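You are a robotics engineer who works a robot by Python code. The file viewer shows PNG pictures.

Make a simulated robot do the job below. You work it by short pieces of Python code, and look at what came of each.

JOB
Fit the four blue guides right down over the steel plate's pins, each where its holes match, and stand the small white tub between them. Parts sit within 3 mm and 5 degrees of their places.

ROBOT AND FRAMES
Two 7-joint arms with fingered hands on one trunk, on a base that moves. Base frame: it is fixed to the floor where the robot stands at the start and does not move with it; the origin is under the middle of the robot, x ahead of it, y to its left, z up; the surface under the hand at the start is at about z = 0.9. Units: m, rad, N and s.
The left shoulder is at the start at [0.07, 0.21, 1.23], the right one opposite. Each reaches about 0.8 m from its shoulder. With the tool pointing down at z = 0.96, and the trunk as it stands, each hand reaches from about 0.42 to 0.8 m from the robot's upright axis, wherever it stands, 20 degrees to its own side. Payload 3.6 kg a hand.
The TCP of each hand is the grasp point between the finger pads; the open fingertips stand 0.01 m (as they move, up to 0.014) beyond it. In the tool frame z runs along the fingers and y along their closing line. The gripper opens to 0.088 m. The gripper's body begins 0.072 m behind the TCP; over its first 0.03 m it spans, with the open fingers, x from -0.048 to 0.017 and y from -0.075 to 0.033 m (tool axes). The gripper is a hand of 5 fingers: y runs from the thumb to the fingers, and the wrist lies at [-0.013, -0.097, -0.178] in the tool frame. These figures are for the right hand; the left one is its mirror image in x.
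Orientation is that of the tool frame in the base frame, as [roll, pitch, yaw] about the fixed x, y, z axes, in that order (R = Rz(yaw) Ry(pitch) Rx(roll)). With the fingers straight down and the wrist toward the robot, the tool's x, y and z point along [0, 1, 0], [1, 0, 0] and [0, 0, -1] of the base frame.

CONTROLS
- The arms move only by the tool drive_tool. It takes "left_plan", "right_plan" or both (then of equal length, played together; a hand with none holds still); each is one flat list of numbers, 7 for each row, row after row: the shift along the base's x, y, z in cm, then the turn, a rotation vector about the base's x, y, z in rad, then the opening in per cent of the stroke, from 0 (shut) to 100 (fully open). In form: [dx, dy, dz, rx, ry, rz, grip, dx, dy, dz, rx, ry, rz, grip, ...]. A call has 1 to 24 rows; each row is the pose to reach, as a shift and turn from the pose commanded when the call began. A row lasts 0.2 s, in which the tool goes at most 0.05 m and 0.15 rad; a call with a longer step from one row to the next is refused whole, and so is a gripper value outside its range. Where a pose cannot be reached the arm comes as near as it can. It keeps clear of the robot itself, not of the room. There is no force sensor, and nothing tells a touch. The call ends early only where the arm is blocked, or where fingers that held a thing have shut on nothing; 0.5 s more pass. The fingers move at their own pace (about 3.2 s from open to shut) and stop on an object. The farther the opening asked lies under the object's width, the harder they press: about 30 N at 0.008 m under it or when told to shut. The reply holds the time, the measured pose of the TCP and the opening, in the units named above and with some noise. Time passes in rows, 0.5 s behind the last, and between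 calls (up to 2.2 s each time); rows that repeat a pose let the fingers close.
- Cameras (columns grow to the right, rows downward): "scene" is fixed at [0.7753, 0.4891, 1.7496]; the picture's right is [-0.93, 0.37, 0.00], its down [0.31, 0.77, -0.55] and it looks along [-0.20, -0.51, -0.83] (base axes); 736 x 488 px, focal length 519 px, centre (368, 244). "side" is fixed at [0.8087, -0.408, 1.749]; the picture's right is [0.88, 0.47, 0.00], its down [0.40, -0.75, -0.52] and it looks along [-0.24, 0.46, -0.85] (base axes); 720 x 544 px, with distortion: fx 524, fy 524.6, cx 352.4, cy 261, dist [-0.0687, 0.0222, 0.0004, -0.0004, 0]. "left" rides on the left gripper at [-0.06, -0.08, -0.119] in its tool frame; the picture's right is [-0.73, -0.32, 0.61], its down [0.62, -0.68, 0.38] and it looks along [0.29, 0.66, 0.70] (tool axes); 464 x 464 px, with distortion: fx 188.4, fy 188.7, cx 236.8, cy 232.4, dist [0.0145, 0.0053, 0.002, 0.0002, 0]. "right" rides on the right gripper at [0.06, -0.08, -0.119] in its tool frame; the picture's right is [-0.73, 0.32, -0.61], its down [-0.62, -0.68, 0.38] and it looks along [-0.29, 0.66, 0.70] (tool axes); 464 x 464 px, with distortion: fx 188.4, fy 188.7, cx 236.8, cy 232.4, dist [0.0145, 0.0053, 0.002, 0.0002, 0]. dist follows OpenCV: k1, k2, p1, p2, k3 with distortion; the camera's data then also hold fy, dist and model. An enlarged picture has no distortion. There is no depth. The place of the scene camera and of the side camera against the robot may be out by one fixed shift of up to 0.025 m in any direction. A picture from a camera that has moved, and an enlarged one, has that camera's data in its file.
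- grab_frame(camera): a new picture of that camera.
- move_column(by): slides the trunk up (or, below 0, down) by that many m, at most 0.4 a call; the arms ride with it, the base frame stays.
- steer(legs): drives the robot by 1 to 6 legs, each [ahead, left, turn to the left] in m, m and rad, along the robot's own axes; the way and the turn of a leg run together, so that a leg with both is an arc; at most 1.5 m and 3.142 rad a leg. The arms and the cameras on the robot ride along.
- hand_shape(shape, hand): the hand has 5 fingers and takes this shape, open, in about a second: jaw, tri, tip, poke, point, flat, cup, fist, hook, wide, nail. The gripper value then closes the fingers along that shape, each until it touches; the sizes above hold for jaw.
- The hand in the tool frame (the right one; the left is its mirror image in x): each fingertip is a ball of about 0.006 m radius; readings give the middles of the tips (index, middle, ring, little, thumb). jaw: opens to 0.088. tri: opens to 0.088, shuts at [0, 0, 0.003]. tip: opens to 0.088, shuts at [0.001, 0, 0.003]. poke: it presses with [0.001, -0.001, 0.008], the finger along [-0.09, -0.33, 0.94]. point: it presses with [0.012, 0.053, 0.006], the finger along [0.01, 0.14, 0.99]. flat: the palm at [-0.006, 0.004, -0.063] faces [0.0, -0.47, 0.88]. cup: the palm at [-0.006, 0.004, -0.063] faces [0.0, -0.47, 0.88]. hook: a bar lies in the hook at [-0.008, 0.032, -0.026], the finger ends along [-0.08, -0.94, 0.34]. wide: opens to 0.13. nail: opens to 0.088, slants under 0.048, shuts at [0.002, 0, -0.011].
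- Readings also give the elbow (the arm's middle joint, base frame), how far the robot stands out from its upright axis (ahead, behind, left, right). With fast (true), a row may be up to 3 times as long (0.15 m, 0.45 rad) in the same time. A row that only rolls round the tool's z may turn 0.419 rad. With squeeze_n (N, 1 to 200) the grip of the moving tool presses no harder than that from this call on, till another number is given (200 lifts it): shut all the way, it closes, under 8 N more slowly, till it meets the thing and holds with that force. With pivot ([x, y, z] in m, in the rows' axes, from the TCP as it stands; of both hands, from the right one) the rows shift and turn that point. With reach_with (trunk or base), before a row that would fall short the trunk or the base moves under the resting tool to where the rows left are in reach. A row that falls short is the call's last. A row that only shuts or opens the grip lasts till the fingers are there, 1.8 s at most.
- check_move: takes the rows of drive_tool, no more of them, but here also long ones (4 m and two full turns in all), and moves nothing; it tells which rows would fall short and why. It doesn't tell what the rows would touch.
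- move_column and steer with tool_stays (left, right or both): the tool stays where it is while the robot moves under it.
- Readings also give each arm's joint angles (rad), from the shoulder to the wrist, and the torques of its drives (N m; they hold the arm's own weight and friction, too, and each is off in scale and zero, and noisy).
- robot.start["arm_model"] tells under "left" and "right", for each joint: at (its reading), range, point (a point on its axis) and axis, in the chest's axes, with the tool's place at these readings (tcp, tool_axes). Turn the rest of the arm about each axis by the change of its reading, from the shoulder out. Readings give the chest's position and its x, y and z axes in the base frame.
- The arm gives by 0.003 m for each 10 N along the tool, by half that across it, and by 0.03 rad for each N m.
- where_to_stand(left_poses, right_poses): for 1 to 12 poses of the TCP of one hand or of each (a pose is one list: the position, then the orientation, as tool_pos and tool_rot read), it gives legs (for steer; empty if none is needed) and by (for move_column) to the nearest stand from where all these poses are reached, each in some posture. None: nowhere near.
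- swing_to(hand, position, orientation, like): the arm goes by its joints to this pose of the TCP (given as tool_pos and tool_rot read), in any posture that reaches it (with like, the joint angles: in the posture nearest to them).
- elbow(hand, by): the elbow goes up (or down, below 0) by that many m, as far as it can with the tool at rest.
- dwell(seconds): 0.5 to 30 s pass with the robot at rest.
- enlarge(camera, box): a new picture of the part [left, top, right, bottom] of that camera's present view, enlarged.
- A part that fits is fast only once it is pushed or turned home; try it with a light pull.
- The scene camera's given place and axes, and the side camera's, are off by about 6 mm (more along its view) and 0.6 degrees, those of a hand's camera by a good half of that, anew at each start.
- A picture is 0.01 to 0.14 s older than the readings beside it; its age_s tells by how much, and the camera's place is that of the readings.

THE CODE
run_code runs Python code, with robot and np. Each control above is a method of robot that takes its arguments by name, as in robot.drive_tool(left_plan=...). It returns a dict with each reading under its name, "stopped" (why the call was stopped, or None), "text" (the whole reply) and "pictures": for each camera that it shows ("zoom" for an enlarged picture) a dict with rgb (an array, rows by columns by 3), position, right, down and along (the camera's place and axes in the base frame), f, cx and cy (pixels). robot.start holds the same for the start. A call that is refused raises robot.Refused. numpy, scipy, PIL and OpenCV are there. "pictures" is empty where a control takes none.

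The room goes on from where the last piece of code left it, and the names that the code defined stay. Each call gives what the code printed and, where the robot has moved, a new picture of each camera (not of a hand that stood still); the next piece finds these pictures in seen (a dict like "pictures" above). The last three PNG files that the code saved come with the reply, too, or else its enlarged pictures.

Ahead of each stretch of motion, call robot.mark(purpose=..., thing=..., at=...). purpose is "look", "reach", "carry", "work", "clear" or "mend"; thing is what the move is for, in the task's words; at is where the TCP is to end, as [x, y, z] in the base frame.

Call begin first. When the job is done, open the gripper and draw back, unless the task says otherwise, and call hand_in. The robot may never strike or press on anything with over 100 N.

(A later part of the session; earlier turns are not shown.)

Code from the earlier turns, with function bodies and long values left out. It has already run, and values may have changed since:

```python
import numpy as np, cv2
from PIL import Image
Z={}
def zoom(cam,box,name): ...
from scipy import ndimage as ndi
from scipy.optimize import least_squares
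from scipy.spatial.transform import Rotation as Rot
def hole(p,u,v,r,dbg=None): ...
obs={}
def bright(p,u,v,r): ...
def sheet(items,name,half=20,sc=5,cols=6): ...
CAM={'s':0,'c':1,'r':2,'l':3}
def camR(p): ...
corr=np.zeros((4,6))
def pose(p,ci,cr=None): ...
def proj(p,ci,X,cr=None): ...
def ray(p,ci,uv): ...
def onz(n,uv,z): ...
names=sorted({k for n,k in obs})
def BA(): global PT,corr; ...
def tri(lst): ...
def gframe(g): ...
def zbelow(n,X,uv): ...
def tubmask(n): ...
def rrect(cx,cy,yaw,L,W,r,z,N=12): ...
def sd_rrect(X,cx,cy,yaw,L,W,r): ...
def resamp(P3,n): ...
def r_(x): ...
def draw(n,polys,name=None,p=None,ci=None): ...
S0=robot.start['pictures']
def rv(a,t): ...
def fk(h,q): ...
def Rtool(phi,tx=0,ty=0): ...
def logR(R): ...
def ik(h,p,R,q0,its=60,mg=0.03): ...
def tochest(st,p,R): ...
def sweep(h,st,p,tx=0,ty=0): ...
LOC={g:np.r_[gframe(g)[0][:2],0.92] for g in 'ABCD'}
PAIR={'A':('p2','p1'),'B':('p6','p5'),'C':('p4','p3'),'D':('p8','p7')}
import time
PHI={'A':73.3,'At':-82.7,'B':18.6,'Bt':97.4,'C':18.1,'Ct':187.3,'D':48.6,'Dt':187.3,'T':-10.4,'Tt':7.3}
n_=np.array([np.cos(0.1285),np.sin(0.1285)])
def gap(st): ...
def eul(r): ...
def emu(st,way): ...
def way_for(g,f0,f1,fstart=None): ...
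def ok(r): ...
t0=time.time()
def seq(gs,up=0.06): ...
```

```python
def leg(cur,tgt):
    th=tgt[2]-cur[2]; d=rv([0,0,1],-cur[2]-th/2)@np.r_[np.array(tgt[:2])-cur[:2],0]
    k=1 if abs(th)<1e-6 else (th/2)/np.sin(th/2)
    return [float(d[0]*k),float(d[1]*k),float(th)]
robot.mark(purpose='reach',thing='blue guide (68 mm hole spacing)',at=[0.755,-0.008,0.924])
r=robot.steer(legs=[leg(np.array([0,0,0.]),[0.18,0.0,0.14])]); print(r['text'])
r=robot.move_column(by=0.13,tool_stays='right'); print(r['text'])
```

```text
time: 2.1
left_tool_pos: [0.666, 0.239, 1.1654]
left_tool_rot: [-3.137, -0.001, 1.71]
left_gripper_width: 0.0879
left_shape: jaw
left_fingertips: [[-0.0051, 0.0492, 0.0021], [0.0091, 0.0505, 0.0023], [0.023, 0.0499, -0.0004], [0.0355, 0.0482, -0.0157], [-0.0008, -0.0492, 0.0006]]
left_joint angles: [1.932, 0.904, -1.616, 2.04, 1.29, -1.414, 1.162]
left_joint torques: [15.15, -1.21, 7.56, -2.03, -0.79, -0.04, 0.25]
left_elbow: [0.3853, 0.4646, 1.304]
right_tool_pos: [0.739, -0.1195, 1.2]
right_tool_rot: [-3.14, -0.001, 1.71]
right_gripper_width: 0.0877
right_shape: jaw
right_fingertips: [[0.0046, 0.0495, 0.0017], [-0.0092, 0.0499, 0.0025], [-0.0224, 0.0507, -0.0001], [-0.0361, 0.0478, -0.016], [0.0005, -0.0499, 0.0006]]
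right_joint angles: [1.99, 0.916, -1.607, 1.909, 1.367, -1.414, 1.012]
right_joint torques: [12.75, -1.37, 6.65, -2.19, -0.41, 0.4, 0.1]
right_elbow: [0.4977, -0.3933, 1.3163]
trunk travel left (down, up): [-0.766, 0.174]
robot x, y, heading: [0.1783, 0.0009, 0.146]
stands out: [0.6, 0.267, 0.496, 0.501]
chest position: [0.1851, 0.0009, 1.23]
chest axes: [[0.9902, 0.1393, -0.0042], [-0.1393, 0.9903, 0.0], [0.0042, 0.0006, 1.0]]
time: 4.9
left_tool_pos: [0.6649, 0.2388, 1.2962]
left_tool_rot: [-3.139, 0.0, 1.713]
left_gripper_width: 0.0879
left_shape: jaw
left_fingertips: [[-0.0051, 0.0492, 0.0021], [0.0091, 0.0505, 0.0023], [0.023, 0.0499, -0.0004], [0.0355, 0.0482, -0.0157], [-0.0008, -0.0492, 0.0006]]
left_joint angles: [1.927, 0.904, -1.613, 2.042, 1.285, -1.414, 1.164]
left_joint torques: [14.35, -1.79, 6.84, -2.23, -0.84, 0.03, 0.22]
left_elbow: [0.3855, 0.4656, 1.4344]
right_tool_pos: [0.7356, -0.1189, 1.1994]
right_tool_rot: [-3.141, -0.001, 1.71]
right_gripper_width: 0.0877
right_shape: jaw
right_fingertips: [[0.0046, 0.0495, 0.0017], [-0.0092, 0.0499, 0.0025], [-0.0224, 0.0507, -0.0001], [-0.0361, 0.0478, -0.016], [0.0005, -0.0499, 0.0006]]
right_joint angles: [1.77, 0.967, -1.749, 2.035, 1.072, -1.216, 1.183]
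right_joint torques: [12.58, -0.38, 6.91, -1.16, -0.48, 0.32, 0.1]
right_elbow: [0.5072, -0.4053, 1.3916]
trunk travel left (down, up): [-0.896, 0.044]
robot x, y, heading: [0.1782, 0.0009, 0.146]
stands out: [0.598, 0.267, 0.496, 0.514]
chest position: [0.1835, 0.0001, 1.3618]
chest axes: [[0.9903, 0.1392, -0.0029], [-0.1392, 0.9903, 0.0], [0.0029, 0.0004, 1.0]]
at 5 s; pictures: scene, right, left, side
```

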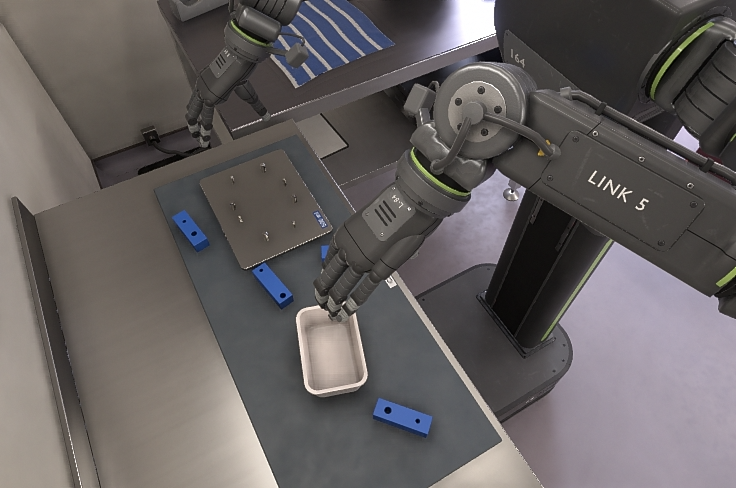

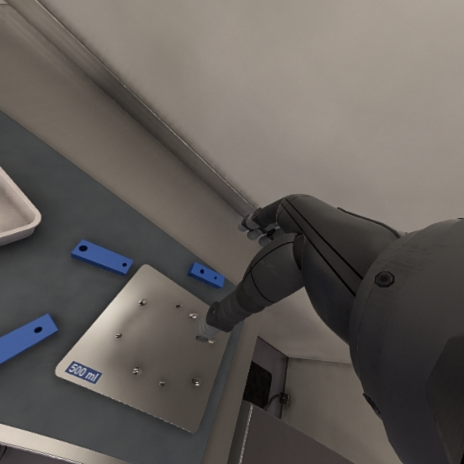

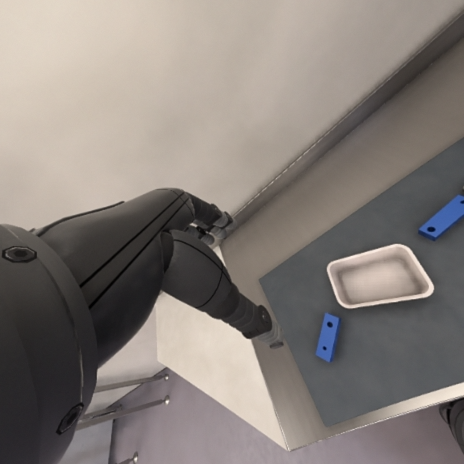

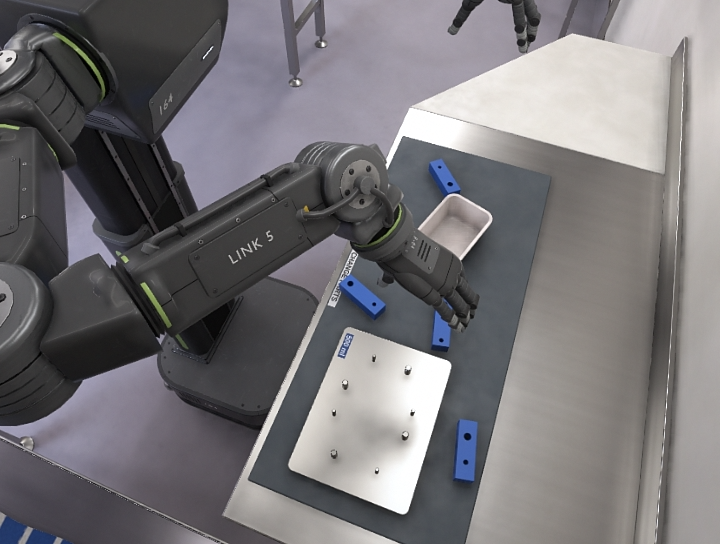

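```python
CN={'s':'side','c':'scene','r':'right','l':'left'}
zc=[0]
def look(c,Xs,pad=12,minsz=None,save=False):
    p=robot.grab_frame(camera=CN[c])['pictures'][CN[c]]
    q=proj(p,CAM[c],np.atleast_2d(Xs)); Hh,W=p['rgb'].shape[:2]
    lo=q.min(0)-pad; hi=q.max(0)+pad; m=(lo+hi)/2
    k=max((hi-lo)[0]/W,(hi-lo)[1]/Hh,1/6); k=min(k,1)
    w,h=k*W,k*Hh; x0=np.clip(m[0]-w/2,0,W-w); y0=np.clip(m[1]-h/2,0,Hh-h)
    z=robot.enlarge(camera=CN[c],box=[int(x0),int(y0),int(min(W,np.ceil(x0+w))),int(min(Hh,np.ceil(y0+h)))])['pictures']['zoom']
    zc[0]+=1; n='%s_%d'%(c,zc[0]); Z[n]=z
    if save: Image.fromarray(z['rgb']).save(n+'.png')
    return n
def addholes(n,keys):
    it=[]
    for k in keys:
        p=Z[n];ci=CAM[n[0]]; uv=proj(p,ci,PT[k]); rr=0.00575 if k[1]=='b' else 0.00375
        a=np.linspace(0,2*np.pi,16); q=proj(p,ci,PT[k]+rr*np.c_[np.cos(a),np.sin(a),0*a]); r=np.linalg.norm(q-uv,axis=1).mean()
        b=ndi.gaussian_filter(p['rgb'][...,2].astype(float),r/2); u,v=np.round(uv).astype(int); w=int(r*0.9)
        s=b[v-w:v+w+1,u-w:u+w+1]; j=np.unravel_index(s.argmin(),s.shape)
        c,e=hole(p,(u-w+j[1]+uv[0])/2,(v-w+j[0]+uv[1])/2,r); obs[(n,k)]=c; print(n,k,(c-uv).round(1),np.round(e[1],1),round(2*r,1)); it.append((p,c,n+k))
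    return it
it=[]
n=look('r',[PT['Bb'],PT['Bs']]); it+=addholes(n,['Bb','Bs'])
n=look('r',[PT['Cb'],PT['Cs']]); it+=addholes(n,['Cb','Cs'])
n=look('r',[PT['As']]); it+=addholes(n,['As'])
n=look('l',[PT['Db'],PT['Ds']]); it+=addholes(n,['Db','Ds'])
n=look('l',[PT['Bb']]); it+=addholes(n,['Bb'])
npn=look('r',[PT['p%d'%i] for i in range(1,9)],save=True)
it+=[(Z[npn],proj(Z[npn],2,PT[k]),k) for k in ['p%d'%i for i in range(1,9)]]
sheet(it,'sh.png',half=32,sc=3)
for i in range(3):
    r=robot.grab_frame(camera='right'); print(r.keys(),r['pictures']['right']['position'],r['pictures']['right']['along'])
```

```text
r_1 Bb [2.4 0.3] [37.  50.4] 45.0
r_1 Bs [2.9 0.2] [22.5 26.6] 25.7
r_2 Cb [ 2.6 -0. ] [25.  28.7] 27.4
r_2 Cs [ 2.8 -0.1] [14.8 17.9] 17.1
r_3 As [3.  0.9] [31.2 47.6] 41.9
l_4 Db [4.9 1.9] [30.4 36.7] 34.6
l_4 Ds [5.  2.1] [19.6 25.4] 23.6
l_5 Bb [8.1 0.1] [31.9 49.3] 41.5
dict_keys(['stopped', 'text', 'taken', 'pictures']) [ 0.649  -0.0708  1.3197] [ 0.6887 -0.1957 -0.6981]
dict_keys(['stopped', 'text', 'taken', 'pictures']) [ 0.649  -0.0708  1.3197] [ 0.6887 -0.1957 -0.6981]
dict_keys(['stopped', 'text', 'taken', 'pictures']) [ 0.649  -0.0708  1.3197] [ 0.6887 -0.1957 -0.6981]
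at 5 s; pictures: r_6.png, sh.png
```

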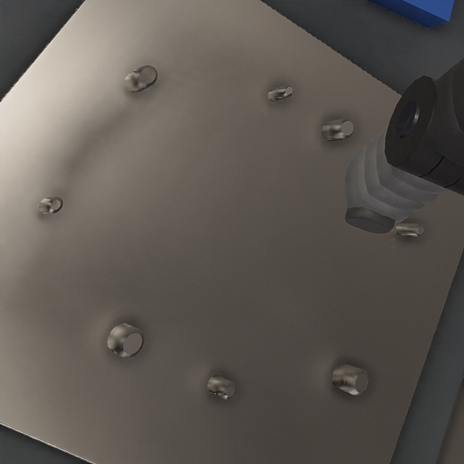

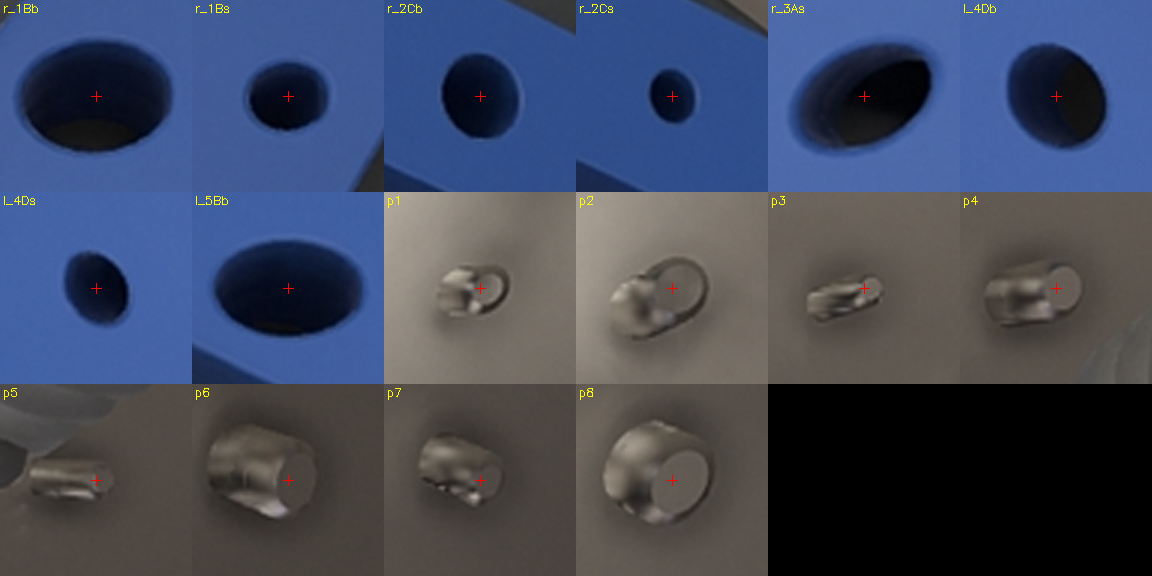

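```python
for k,o in zip(['p%d'%i for i in range(1,9)],[(2.3,0),(2.7,-.7),(3,-.3),(3,-.3),(2.7,-.3),(3,0),(3,0),(3.7,.3)]):
    obs[(npn,k)]=proj(Z[npn],2,PT[k])+o
def stopkey(n): return (n[0],)+tuple(Z[n]['position'])
def BA(verbose=True):
    global corr,PT,STN
    stops=sorted({stopkey(n) for n,k in obs if n[0] in 'rl'}); si={s:i for i,s in enumerate(stops)}
    N=29+2*len(names)
    x0=np.r_[corr.ravel(),PT['Ab'][2],PT['p1'][2],np.zeros(3),np.concatenate([PT[k][:2] for k in names]),np.zeros(6*len(stops))]
    grp={}
    for (n,k),uv in obs.items(): grp.setdefault(n,[]).append((k,uv))
    def unpack(x):
        return x[:24].reshape(4,6),{k:np.r_[x[29+2*i:31+2*i],x[25] if k[0]=='p' else x[24]] for i,k in enumerate(names)}
    def res(x):
        cr,pts=unpack(x); r=[]
        for n,l in grp.items():
            c2=cr
            if n[0] in 'rl': c2=cr.copy(); i=si[stopkey(n)]; c2[CAM[n[0]]]+=x[N+6*i:N+6*i+6]
            r+=list((proj(Z[n],CAM[n[0]],np.array([pts[k] for k,_ in l]),c2)-[uv for _,uv in l]).ravel()/0.5)
        for ci,nm in ((0,'side'),(1,'scene')):
            R=camR(S0[nm]); r+=list((cr[ci,:3]-R.T@x[26:29])/[.004,.004,.007]); r+=list(cr[ci,3:]/0.007)
        r+=list(x[26:29]/0.012)
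        for ci in (2,3):
            r+=list(cr[ci,:3]/[.0025,.0025,.004]); r+=list(cr[ci,3:]/0.004)
        r+=list((x[N:].reshape(-1,6)/[.0003,.0003,.0003,.001,.001,.001]).ravel())
        return np.array(r)
    s=least_squares(res,x0,x_scale=1e-3); old=PT
    corr,PT=unpack(s.x); STN={k:s.x[N+6*i:N+6*i+6] for k,i in si.items()}
    sd=np.sqrt(np.diag(np.linalg.inv(s.jac.T@s.jac)))
    print('rms px',np.sqrt(np.mean(s.fun[:2*len(obs)]**2))*.5,'max',np.abs(s.fun[:2*len(obs)]).max()*.5,'sd z,x,y',sd[[24,29,30]].round(4))
    print('moved p1',(PT['p1']-old['p1']).round(4),'z guide top',PT['Ab'][2].round(4),'pin top',PT['p1'][2].round(4))
    if verbose: print(corr.round(4)); print((s.x[N:].reshape(-1,6)*1000).round(2))
    return s
s=BA()
```

```text
rms px 0.19090443991705616 max 0.709443103698959 sd z,x,y [0.0025 0.0021 0.0018]
moved p1 [ 0.001  -0.0003  0.0009] z guide top 0.9295 pin top 0.9378
[[-0.007   0.006   0.0086  0.0026 -0.0064  0.0017]
 [ 0.0075 -0.0026  0.0128  0.0033 -0.0001  0.0054]
 [ 0.0011  0.0001 -0.0037  0.0018  0.0017  0.0061]
 [-0.0003 -0.0006  0.0061 -0.0022 -0.0014  0.0025]]
[[ 0.09 -0.01 -0.1  -0.18  0.8   0.1 ]
 [-0.09 -0.    0.13  0.04 -0.89  0.06]
 [ 0.16 -0.13 -0.08  0.43  0.3  -0.03]
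 [-0.14  0.13  0.06 -0.32 -0.2   0.41]]
at 5 s; pictures: none, as the robot has not moved
```

```python
last=None
def upd(r):
    global last
    if 'right_tool_pos' in r: last=r
    return r
def cur(): return np.array(last['right_tool_pos']),eul(last['right_tool_rot'])
def phi_of(R): return np.degrees(np.arctan2(R[1,1],R[0,1]))
def show(r=None):
    r=r or last; p,R=np.array(r['right_tool_pos']),eul(r['right_tool_rot'])
    print('t',r['time'],'stopped',r['stopped'],'pos',p,'phi %.2f'%phi_of(R),'z-axis',R[:,2].round(4),'w',r['right_gripper_width'])
    print(' q',r['right_joint angles'],'tau',r['right_joint torques'],'elbow',r['right_elbow'],'chest',r['chest position']); print(' tips',r['right_fingertips'])
def ss(t): t=np.clip(t,0,1); return t*t*(3-2*t)
def rows_of(poses,ref=None):
    p0,R0=ref or cur(); rows=[]
    for p,R,g in poses: rows+=list((np.array(p)-p0)*100)+list(logR(R@R0.T))+[g]
    return [float(x) for x in rows]
def steps(poses):
    pp,RR=cur(); m=[0,0]
    for p,R,g in poses:
        m=[max(m[0],np.linalg.norm(p-pp)),max(m[1],np.linalg.norm(logR(R@RR.T)))]; pp,RR=p,R
    return np.round(m,3)
def go(poses,check=True,**kw):
    rows=rows_of(poses)
    if check:
        c=robot.check_move(right_plan=rows)
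        if not ok(c): print('NOT RUN',c['text']); return None
    r=upd(robot.drive_tool(right_plan=rows,**kw)); show()
    extra=[l for l in r['text'].split('\n') if not l.startswith(('left_','right_','time','trunk','robot x','stands','chest'))]
    if extra: print(extra)
    print(' err mm',((cur()[0]-poses[-1][0])*1000).round(1),'deg',np.degrees(logR(cur()[1]@poses[-1][1].T)).round(2))
    return r
def line(p1,R1,g0,g1,n):
    p0,R0=cur(); w=logR(R1@R0.T)
    return [(p0+(p1-p0)*ss(i/n),Rot.from_rotvec(w*ss(i/n)).as_matrix()@R0,g0+(g1-g0)*i/n) for i in range(1,n+1)]
def gtheta(g): c,d,_=gframe(g); return np.degrees(np.arctan2(d[1],d[0]))
cB=gframe('B')[0]; fB=gtheta('B')+90; print(cB,fB)
robot.mark(purpose='reach',thing='blue guide (68 mm hole spacing)',at=[float(cB[0]),float(cB[1]),0.925])
upd(robot.hand_shape(shape='tri',hand='right')); show()
p0,R0=cur(); p1=cB+[0,0,0.04]+Rtool(fB)[:,0]*0.002; f0=phi_of(R0); n=10
poses=[(np.r_[(p0+(p1-p0)*ss(i/(n-1)))[:2],p0[2]+(p1[2]-p0[2])*ss(i/n)],Rtool(f0+(fB-f0)*ss(i/n)),100-45*min(1,i/8)) for i in range(1,n+1)]
print(steps(poses)); go(poses)
```

```text
[ 0.75631317 -0.00858703  0.92950734] 18.568875074188014
t 5.8 stopped None pos [ 0.7354 -0.119   1.1998] phi 7.98 z-axis [-7.e-04  9.e-04 -1.e+00] w 0.0864
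 q [1.77, 0.967, -1.749, 2.035, 1.072, -1.216, 1.183] tau [12.25, -0.84, 6.66, -1.39, -0.42, 0.4, 0.06] elbow [0.5072, -0.4053, 1.3916] chest [0.1834, -0.0, 1.3618]
 tips [[0.0062, 0.0489, 0.0023], [-0.0066, 0.0497, 0.0024], [-0.0217, -0.0056, -0.042], [-0.0311, -0.0071, -0.0467], [0.0005, -0.0499, 0.0006]]
[0.039 0.027]
t 9.2 stopped None pos [ 0.7559 -0.0088  0.9696] phi 18.52 z-axis [-9.e-04  8.e-04 -1.e+00] w 0.0485
 q [1.311, 0.532, -1.887, 1.571, 0.616, -0.852, 1.349] tau [14.93, 1.17, 6.28, 0.25, -0.33, 0.31, 0.07] elbow [0.5619, -0.2909, 1.2807] chest [0.1848, 0.0004, 1.3592]
 tips [[0.007, 0.0304, 0.0036], [-0.0071, 0.0296, 0.0034], [-0.0214, -0.006, -0.0461], [-0.0317, -0.0068, -0.0519], [0.0003, -0.0312, 0.0026]]
["right joints allow a turn about the tool's z of: [1.745, -0.524]"]
 err mm [ 0.2 -2.1  0.1] deg [ 0.04  0.05 -0.05]
at 9 s; pictures: scene, right, side
```

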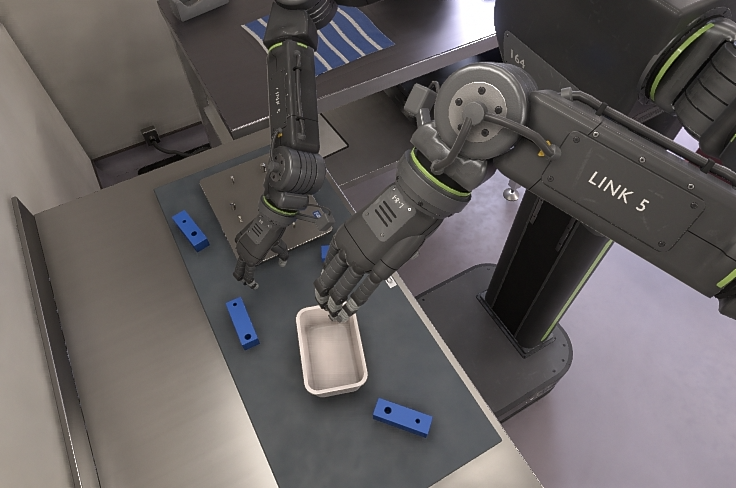

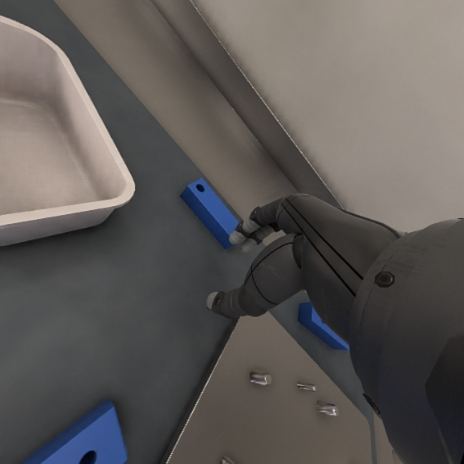

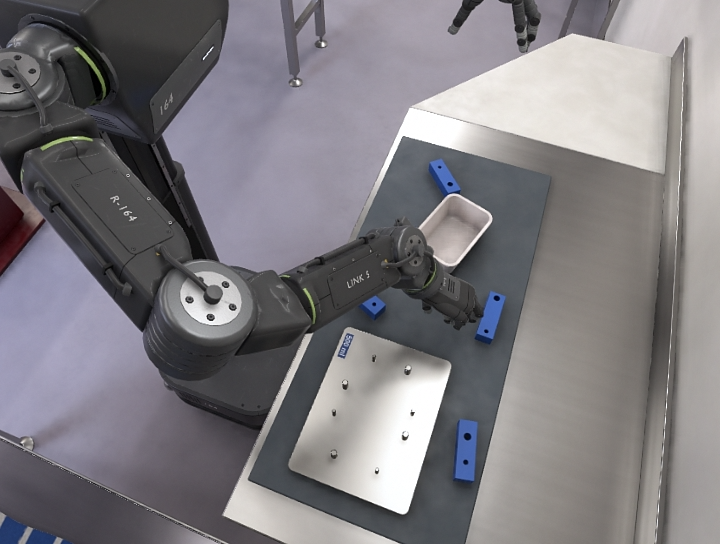

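```python
Z['s_now']=seen['side']; Z['c_now']=seen['scene']
zt=PT['Ab'][2]
b=onz('s_now',(496,298),zt); s_=onz('s_now',(486,331),zt); print(b,s_)
PT['Eb']=b; PT['Es']=s_
it=[]
n1=look('s',[b,s_],pad=25,save=True); it+=addholes(n1,['Eb','Es'])
n2=look('c',[b,s_],pad=25); it+=addholes(n2,['Eb','Es'])
n3=look('r',[b],pad=25); it+=addholes(n3,['Eb'])
n4=look('r',[PT['p2'],PT['p3'],PT['p4']],pad=18,save=True)
it+=[(Z[n4],proj(Z[n4],2,PT[k]),k) for k in ('p2','p3','p4')]
for keys in (['As'],['Cb','Cs'],['Db','Ds']):
    n=look('s',[PT[k] for k in keys]); it+=addholes(n,keys)
n=look('s',[PT['p%d'%i] for i in range(1,9)]); it+=[(Z[n],proj(Z[n],0,PT[k]),k) for k in ('p2','p6')]
sheet(it,'sh.png',half=32,sc=3)
```

```text
[0.82218816 0.07618018 0.92950734] [0.82865743 0.00906621 0.92950734]
s_7 Eb [ 1.6 -1.8] [32.8 39.7] 37.0
s_7 Es [-1.1 -1.1] [23.  26.6] 25.4
c_8 Eb [-0.2  3.2] [35.1 41.2] 39.1
c_8 Es [1.2 0.3] [21.2 25.4] 24.2
r_9 Eb [-2.1  0.3] [36.7 57.6] 48.6
s_11 As [0.  0.2] [23.1 25.2] 24.5
s_12 Cb [0.  0.2] [41.1 46.9] 44.6
s_12 Cs [0.1 0.2] [27.2 31.3] 30.2
s_13 Db [-0.1 -0. ] [25.3 33.9] 30.4
s_13 Ds [-0.1 -0.1] [15.6 21.6] 19.2
at 9 s; pictures: s_7.png, r_10.png, sh.png
```

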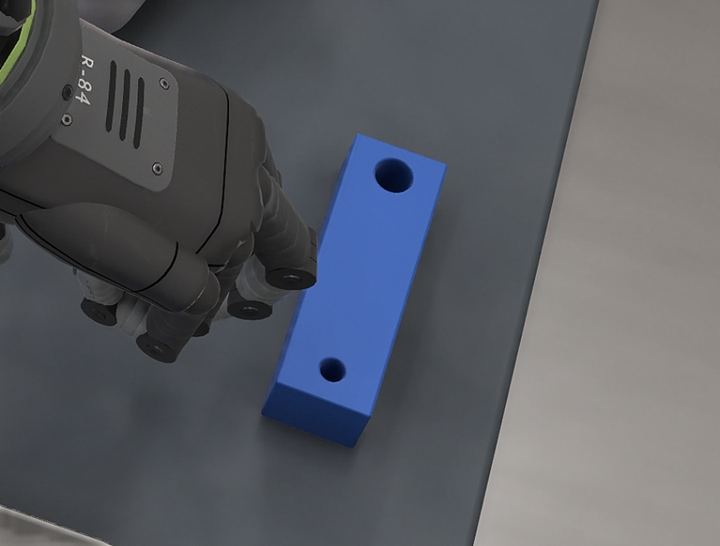

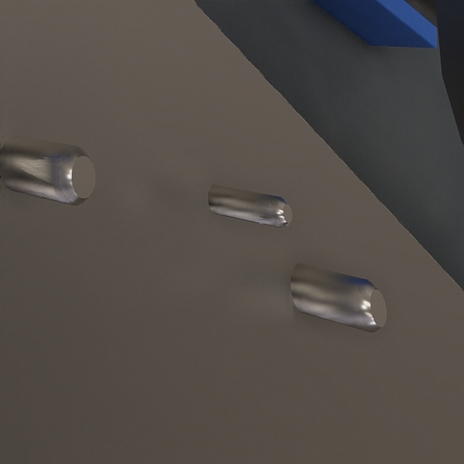

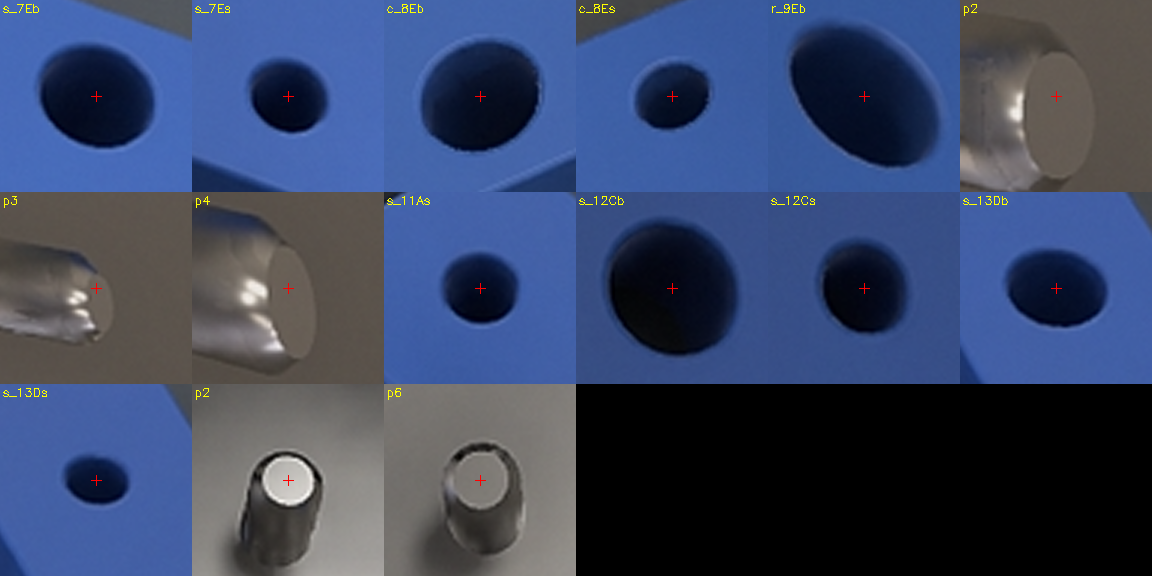

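```python
for k,o in zip(('p2','p3','p4'),[(1,6.3),(2,5.7),(1.3,4.3)]): obs[(n4,k)]=proj(Z[n4],2,PT[k])+o
names=sorted({k for n,k in obs}); s=BA()
cE=gframe('E')[0]; fE=gtheta('E')+90; print(cE,fE,np.linalg.norm(PT['Eb']-PT['Es']))
def target(g):
    a,b=PAIR[g]; d=PT[b]-PT[a]; return (PT[a]+PT[b])/2,np.degrees(np.arctan2(d[1],d[0]))
tB,thB=target('B')
U=np.array([0,0,1.])
print(robot.check_move(right_plan=rows_of([(cE+.03*U,Rtool(fE),55),(cE-.008*U,Rtool(fE),55),(cE+.06*U,Rtool(fE),55),(tB+.05*U,Rtool(thB+90),55),(tB-.008*U,Rtool(thB+90),55)]))['text'])
# fingertips against the cameras
p,R=cur(); tips=p+np.array(last['right_fingertips'])@R.T
def ball(n,X,r):
    t,Rc=pose(Z[n],CAM[n[0]]); d=(X-t)/np.linalg.norm(X-t); a=np.cross(d,[0,0,1.]); a/=np.linalg.norm(a); b=np.cross(d,a); th=np.linspace(0,2*np.pi,40)
    return X+r*(np.outer(np.cos(th),a)+np.outer(np.sin(th),b))
for c in 'cr':
    n=look(c,tips[[0,1,4]],pad=22); draw(n,[(ball(n,tips[i],0.006),(255,0,0)) for i in (0,1,4)])
```

```text
rms px 0.19555025811166415 max 0.7029286569255646 sd z,x,y [0.0023 0.0018 0.0015]
moved p1 [ 0.001  -0.001  -0.0003] z guide top 0.9292 pin top 0.9375
[[-0.0066  0.0072  0.0086  0.0024 -0.0064  0.0012]
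 [ 0.0066 -0.0027  0.0141  0.0036 -0.0007  0.0051]
 [ 0.0019 -0.0002 -0.0023  0.0015  0.0017  0.0055]
 [ 0.0005 -0.0019  0.0068 -0.0026 -0.0011  0.0021]]
[[ 0.07 -0.05 -0.08 -0.06  0.66  0.06]
 [-0.06  0.02  0.12 -0.11 -0.73  0.07]
 [ 0.18 -0.1  -0.1   0.49  0.35 -0.18]
 [-0.15  0.27  0.02 -0.64 -0.37 -0.01]
 [ 0.   -0.17  0.07  0.23  0.13  0.54]]
[0.8262214  0.04213565 0.92919854] 4.9842803623354115 0.0679946284619312
every row is in reach
right fingertips at the last pose, as now bent (base frame): [[0.721, -0.249, 0.927], [0.735, -0.248, 0.928], [0.753, -0.282, 0.977], [0.763, -0.282, 0.983], [0.736, -0.309, 0.928]]
at 9 s; pictures: scene, side, c_15_o.png, r_16_o.png
```

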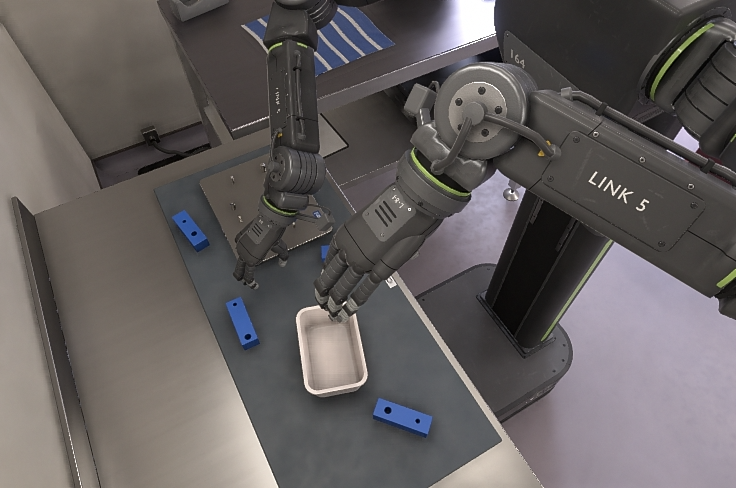

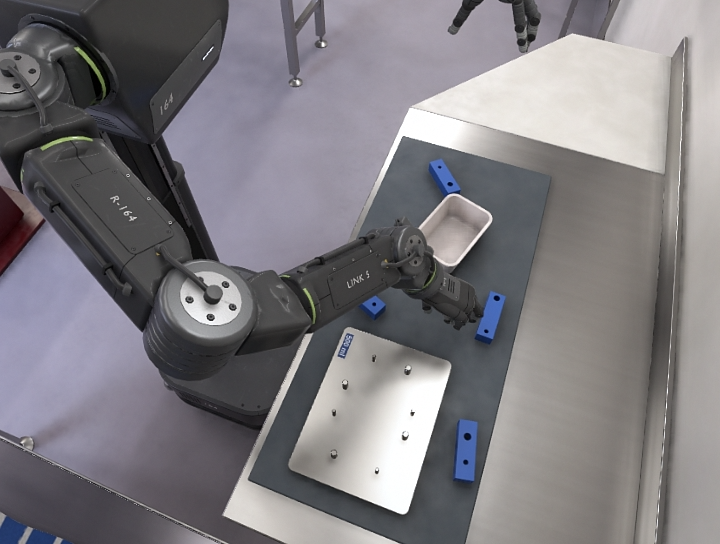

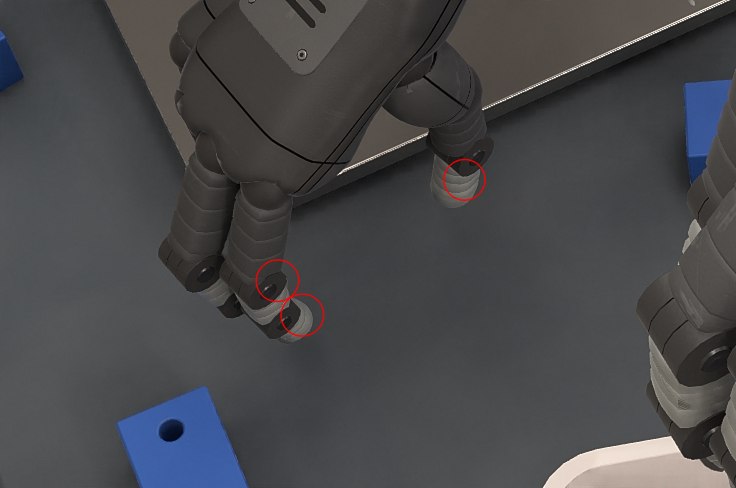

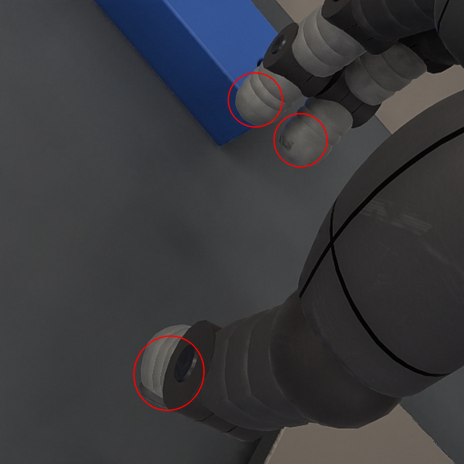

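```python
FIX=[('c_15',tips[0],(295,323),4.),('c_15',tips[4],(455,188),4.),('r_16',tips[0],(259,100),4.),('r_16',tips[1],(300,141),4.),('r_16',tips[4],(174,362),8.)]
def BA(verbose=True):
    global corr,PT,STN
    stops=sorted({stopkey(n) for n,k in obs if n[0] in 'rl'}); si={s:i for i,s in enumerate(stops)}
    N=29+2*len(names)
    x0=np.r_[corr.ravel(),PT['Ab'][2],PT['p1'][2],np.zeros(3),np.concatenate([PT[k][:2] for k in names]),np.zeros(6*len(stops))]
    grp={}
    for (n,k),uv in obs.items(): grp.setdefault(n,[]).append((k,uv))
    def unpack(x):
        return x[:24].reshape(4,6),{k:np.r_[x[29+2*i:31+2*i],x[25] if k[0]=='p' else x[24]] for i,k in enumerate(names)}
    def res(x):
        cr,pts=unpack(x); r=[]
        for n,l in grp.items():
            c2=cr
            if n[0] in 'rl': c2=cr.copy(); i=si[stopkey(n)]; c2[CAM[n[0]]]+=x[N+6*i:N+6*i+6]
            r+=list((proj(Z[n],CAM[n[0]],np.array([pts[k] for k,_ in l]),c2)-[uv for _,uv in l]).ravel()/0.5)
        for n,X,uv,sg in FIX: r+=list((proj(Z[n],CAM[n[0]],X,cr)-uv)/sg)
        for ci,nm in ((0,'side'),(1,'scene')):
            R=camR(S0[nm]); r+=list((cr[ci,:3]-R.T@x[26:29])/[.004,.004,.007]); r+=list(cr[ci,3:]/0.007)
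        r+=list(x[26:29]/0.012)
        for ci in (2,3):
            r+=list(cr[ci,:3]/[.0025,.0025,.004]); r+=list(cr[ci,3:]/0.004)
        r+=list((x[N:].reshape(-1,6)/[.0003,.0003,.0003,.001,.001,.001]).ravel())
        return np.array(r)
    s=least_squares(res,x0,x_scale=1e-3); old=PT
    corr,PT=unpack(s.x); STN={k:s.x[N+6*i:N+6*i+6] for k,i in si.items()}
    sd=np.sqrt(np.diag(np.linalg.inv(s.jac.T@s.jac)))
    print('rms px',np.sqrt(np.mean(s.fun[:2*len(obs)]**2))*.5,'max',np.abs(s.fun[:2*len(obs)]).max()*.5,'sd z,x,y',sd[[24,29,30]].round(4),'fix',s.fun[2*len(obs):2*len(obs)+2*len(FIX)].round(1))
    print('moved p1',(PT['p1']-old['p1']).round(4),'z guide top',PT['Ab'][2].round(4),'pin top',PT['p1'][2].round(4))
    if verbose: print(corr.round(4)); print((s.x[N:].reshape(-1,6)*1000).round(2))
    return s
s=BA()
cE=gframe('E')[0]; fE=gtheta('E')+90
p0,R0=cur(); f0=phi_of(R0); p1=cE-0.006*U; n=9
poses=[(np.r_[(p0+(p1-p0)*ss(i/5))[:2],p0[2]+(p1[2]-p0[2])*ss((i-3)/6)],Rtool(f0+(fE-f0)*ss(i/5)),55) for i in range(1,n+1)]
robot.mark(purpose='reach',thing='blue guide (68 mm hole spacing)',at=[float(x) for x in p1])
print(steps(poses),p1); go(poses)
```

```text
rms px 0.19850965279215052 max 0.7231906497593172 sd z,x,y [0.0011 0.0007 0.0006] fix [-0.2 -0.5  0.3 -0.7 -0.7 -0.2  0.1 -0.6 -0.2  0.4]
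moved p1 [-0.0025  0.0007  0.0026] z guide top 0.9318 pin top 0.9402
[[-0.0083  0.0046  0.0084  0.0025 -0.0065  0.0019]
 [ 0.0088 -0.0046  0.0135  0.0034 -0.0005  0.0057]
 [ 0.0016 -0.0003 -0.0055  0.0008  0.0022  0.0056]
 [-0.0005 -0.0009  0.0042 -0.0023 -0.0009  0.0025]]
[[ 0.04 -0.07 -0.1   0.12  0.66 -0.01]
 [-0.05  0.06  0.12 -0.27 -0.71  0.17]
 [ 0.21 -0.05 -0.07  0.3   0.52 -0.21]
 [-0.18  0.36  0.05 -0.83 -0.47 -0.12]
 [ 0.07 -0.26 -0.    0.46  0.24  0.69]]
[0.025 0.07 ] [0.82356221 0.04246737 0.92583203]
t 12.1 stopped None pos [0.8227 0.0441 0.9262] phi 5.05 z-axis [-4.e-04 -2.e-03 -1.e+00] w 0.0485
 q [1.199, 0.162, -1.836, 0.951, 0.716, -0.813, 1.354] tau [16.53, 0.03, 4.73, -0.58, -0.38, 0.27, 0.11] elbow [0.5615, -0.1802, 1.2442] chest [0.1849, 0.001, 1.3606]
 tips [[0.007, 0.0304, 0.0036], [-0.0071, 0.0296, 0.0034], [-0.0214, -0.006, -0.0461], [-0.0317, -0.0068, -0.0519], [0.0003, -0.0312, 0.0026]]
["right joints allow a turn about the tool's z of: [0.698, -0.524]"]
 err mm [-0.9  1.6  0.4] deg [-0.12  0.02  0.09]
at 12 s; pictures: scene, right, side
```

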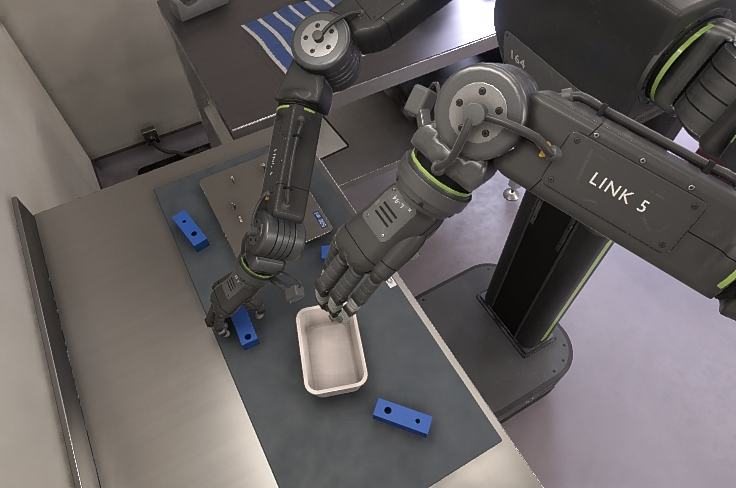

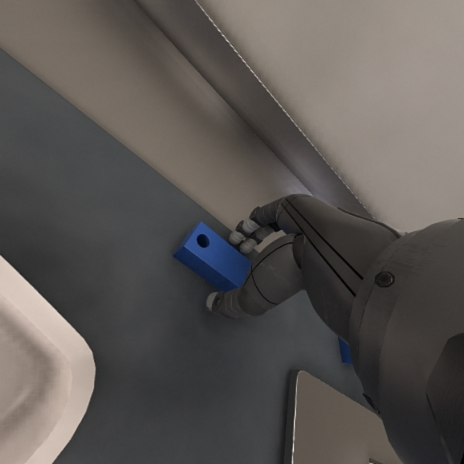

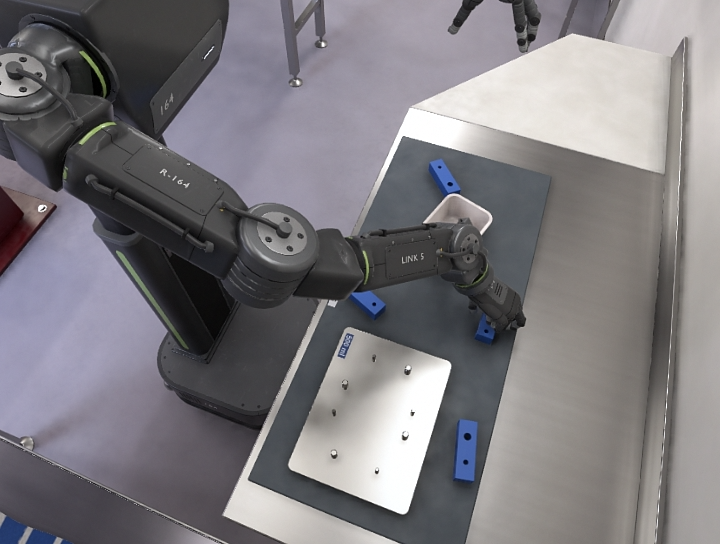

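```python
DIM=np.array([0.088,0.028,0.024]); SP={'A':.058,'B':.068,'C':.038,'D':.048,'E':.068}
def boxc(dim=None):
    L,W,Hh=DIM if dim is None else dim
    return np.array([[sx*L/2,sy*W/2,z] for z in (0,-Hh) for sx,sy in ((1,1),(-1,1),(-1,-1),(1,-1))])
FN={'t':[0,0,1],'b':[0,0,-1],0:[0,1,0],1:[-1,0,0],2:[0,-1,0],3:[1,0,0]}
EDG=[(i,(i+1)%4,'t',i) for i in range(4)]+[(4+i,4+(i+1)%4,'b',i) for i in range(4)]+[(i,4+i,i,(i-1)%4) for i in range(4)]
def gpose(g):
    c,ex,ey=gframe(g); return c,np.c_[ex,ey,[0,0,1]]
def feats(n):
    p=Z[n]
    if 'ft' not in p:
        im=ndi.gaussian_filter(p['rgb'].astype(float),(0.7,0.7,0))
        p['ft']=(im[...,2]-im[...,0],im[...,2],(im[...,2]-im[...,0])/(im[...,2]+im[...,0]+8))
    return p['ft']
def edgepts(n,c,R,sp,win):
    p=Z[n];ci=CAM[n[0]]; t,_=pose(p,ci); bl,it_,rat=feats(n); Hh,W=bl.shape; out=[]
    V=boxc(); cc=proj(p,ci,c+R@[0,0,-.012]); sc=p['f']/np.linalg.norm(c-t)/1000
    w=max(2.5,win*sc); ts=np.arange(-w-4,w+4.01,0.25)
    def samp(img,u,nr): return ndi.map_coordinates(img,[u[1]+ts*nr[1],u[0]+ts*nr[0]],order=1,mode='nearest')
    def inside(u): return w+5<u[0]<W-w-5 and w+5<u[1]<Hh-w-5
    for ei,(a,b,f1,f2) in enumerate(EDG):
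        v=R.T@(t-c)-(V[a]+V[b])/2; v/=np.linalg.norm(v); d1,d2=v@FN[f1],v@FN[f2]
        if max(d1,d2)<0.05: continue
        sil=min(d1,d2)<0
        if not sil and min(d1,d2)<0.15: continue
        ua,ub=proj(p,ci,c+V[[a,b]]@R.T); ln=np.linalg.norm(ub-ua)
        if ln<14: continue
        tg=(ub-ua)/ln; nr=np.array([-tg[1],tg[0]])
        if nr@((ua+ub)/2-cc)<0: nr=-nr
        for s in np.linspace(0.08,0.92,int(min(ln/5,40))):
            u=proj(p,ci,c+R@(V[a]*(1-s)+V[b]*s))
            if not inside(u): continue
            rr=samp(rat,u,nr)
            if sil: g=-ndi.gaussian_filter1d(samp(bl,u,nr),3,order=1)*4
            else: g=np.abs(ndi.gaussian_filter1d(samp(it_,u,nr),3,order=1))*4
            g[np.abs(ts)>w]=0; i=g.argmax()
            if abs(ts[i])>w-0.3: continue
            if sil and not(g[i]>5 and rr[i-14]>0.25 and rr[i+14]<0.2): continue
            if not sil and not(g[i]>2.5 and rr[i-14]>0.3 and rr[i+14]>0.3): continue
            out.append((('e',a,b,s),u+ts[i]*nr,nr,1. if sil else .5))
    if (R.T@(t-c))[2]>0:
      for hx,hr in ((-sp/2,.0057),(sp/2,.0037)):
        for a in np.linspace(0,2*np.pi,24,endpoint=False):
            X=np.array([hx+hr*np.cos(a),hr*np.sin(a),0]); u=proj(p,ci,c+R@X)
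            if not inside(u): continue
            tg=proj(p,ci,c+R@(X+1e-4*np.array([-np.sin(a),np.cos(a),0])))-u; tg/=np.linalg.norm(tg); nr=np.array([-tg[1],tg[0]])
            if nr@(u-proj(p,ci,c+R@[hx,0,0]))<0: nr=-nr
            g=ndi.gaussian_filter1d(samp(bl,u,nr)*.3+samp(it_,u,nr)*.7,3,order=1)*4; g[np.abs(ts)>w]=0; i=g.argmax(); rr=samp(rat,u,nr)
            if abs(ts[i])<w-0.3 and g[i]>8 and rr[i+14]>0.3 and rr[i-8]>0.1: out.append((('h',int(hx>0),hx,a),u+ts[i]*nr,nr,1.))
    return out
def fitbox(ns,c,R,sp,wins=(3,1.5,0.8,0.6),freedim=False,prior=(0.005,0.06),name='fit.png',quiet=False):
    c0,R0=c.copy(),R.copy(); x=np.zeros(6+3+2+len(ns))
    for win in wins:
        E={n:edgepts(n,c,R,sp,win) for n in ns}
        def res(x,split=False):
            cc=c0+x[:3]; RR=Rot.from_rotvec(x[3:6]).as_matrix()@R0; V=boxc(DIM+x[6:9]); r=[]
            for j,n in enumerate(ns):
                if not E[n]: r.append(np.zeros(0)); continue
                X=np.array([V[k[1]]*(1-k[3])+V[k[2]]*k[3] if k[0]=='e' else [k[2]+((.0057,.0037)[k[1]]+x[9+k[1]])*np.cos(k[3]),((.0057,.0037)[k[1]]+x[9+k[1]])*np.sin(k[3]),0] for k,_,_,_ in E[n]])
                u=proj(Z[n],CAM[n[0]],cc+X@RR.T)
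                bias=np.array([x[11+j]*(e[0][0]=='e' and e[3]==1) for e in E[n]])
                r.append((((u-[e[1] for e in E[n]])*[e[2] for e in E[n]]).sum(1)+bias*1000)*[e[3] for e in E[n]])
            if split: return r
            return np.concatenate(r+[x[:3]/prior[0],x[3:6]/prior[1],x[6:9]/(0.002 if freedim else 2e-6),x[9:11]/2e-4,x[11:]/2e-4])
        s=least_squares(res,x,loss='soft_l1',f_scale=0.6,x_scale=1e-3); x=s.x
        c=c0+x[:3]; R=Rot.from_rotvec(x[3:6]).as_matrix()@R0
    rs=res(x,True); sd=np.sqrt(np.diag(np.linalg.inv(s.jac.T@s.jac)))
    if not quiet:
        print('fit',[(n,len(r),round(float(np.sqrt(np.mean(r**2))),2) if len(r) else 0) for n,r in zip(ns,rs)],'shift mm',(x[:3]*1000).round(2),'rot deg',np.degrees(x[3:6]).round(2),'sd',(sd[:3]*1000).round(2),np.degrees(sd[3:6]).round(2))
        if freedim: print(' dim',((DIM+x[6:9])*1000).round(2),'holes',(x[9:11]*1000).round(2),'bias',(x[11:]*1000).round(2))
    if name:
        ims=[]
        for n in ns:
            im=Z[n]['rgb'].copy(); V=proj(Z[n],CAM[n[0]],c+boxc()@R.T)
            for a,b,_,_ in EDG: cv2.line(im,tuple(np.round(V[a]*16).astype(int)),tuple(np.round(V[b]*16).astype(int)),(255,255,0),1,cv2.LINE_AA,4)
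            for e in E[n]: cv2.circle(im,tuple(np.round(e[1]).astype(int)),1,(255,0,0),-1)
            ims.append(np.pad(im,((0,546-im.shape[0]),(0,0),(0,0))))
        Image.fromarray(np.hstack(ims)).save(name)
    return c,R
def views(c,R,cams='rsc',pad=10): return [look(k,c+boxc()@R.T,pad=pad) for k in cams]
c,R=gpose('E'); ns=views(c,R)
for n in ns: fitbox([n],c,R,.068,name=None)
fitbox(ns[1:],c,R,.068,name=None)
fitbox(['s_7','c_8'],c,R,.068,freedim=True,name=None)
fitbox(['s_g12','c_g12','l_g12','r_g12'],*gpose('A'),.058,freedim=True,name=None)
fitbox(ns,c,R,.068,freedim=True);
```

```text
fit [('r_17', 136, 0.17)] shift mm [ 2.67 -0.42 -3.43] rot deg [ 0.08 -0.88 -0.13] sd [0.28 0.09 0.42] [0.19 0.22 0.16]
fit [('s_18', 100, 0.18)] shift mm [-0.01  2.98 -4.92] rot deg [ 0.98  0.06 -0.01] sd [0.2  2.48 4.92] [0.39 0.31 0.2 ]
fit [('c_19', 99, 0.18)] shift mm [ 0.24 -2.17 -3.62] rot deg [-1.09  0.22 -0.17] sd [0.43 2.42 5.03] [0.4  0.51 0.18]
fit [('s_18', 101, 0.37), ('c_19', 99, 0.33)] shift mm [-0.03 -0.    0.43] rot deg [-0.21  0.48 -0.16] sd [0.06 0.09 0.11] [0.32 0.24 0.07]
fit [('s_7', 190, 0.22), ('c_8', 154, 0.18)] shift mm [ 0.03  0.   -0.06] rot deg [-0.09  0.25 -0.04] sd [0.04 0.03 0.07] [0.1  0.2  0.05]
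 dim [87.53 27.74 23.33] holes [-0.06 -0.05] bias [-0.06  0.06]
fit [('s_g12', 229, 0.21), ('c_g12', 207, 0.33), ('l_g12', 202, 0.81), ('r_g12', 204, 0.32)] shift mm [ 0.02  0.07 -0.11] rot deg [-0.23  0.06 -0.06] sd [0.03 0.03 0.07] [0.18 0.11 0.06]
 dim [87.57 27.63 23.2 ] holes [-0.08 -0.08] bias [-0.06  0.1  -0.02 -0.05]
fit [('r_17', 111, 0.29), ('s_18', 101, 0.28), ('c_19', 99, 0.26)] shift mm [0.03 0.08 0.2 ] rot deg [-0.05  0.49 -0.19] sd [0.04 0.04 0.09] [0.14 0.18 0.07]
 dim [87.66 27.66 23.33] holes [-0.12 -0.08] bias [ 0.01  0.03 -0.04]
at 12 s; pictures: fit.png
```

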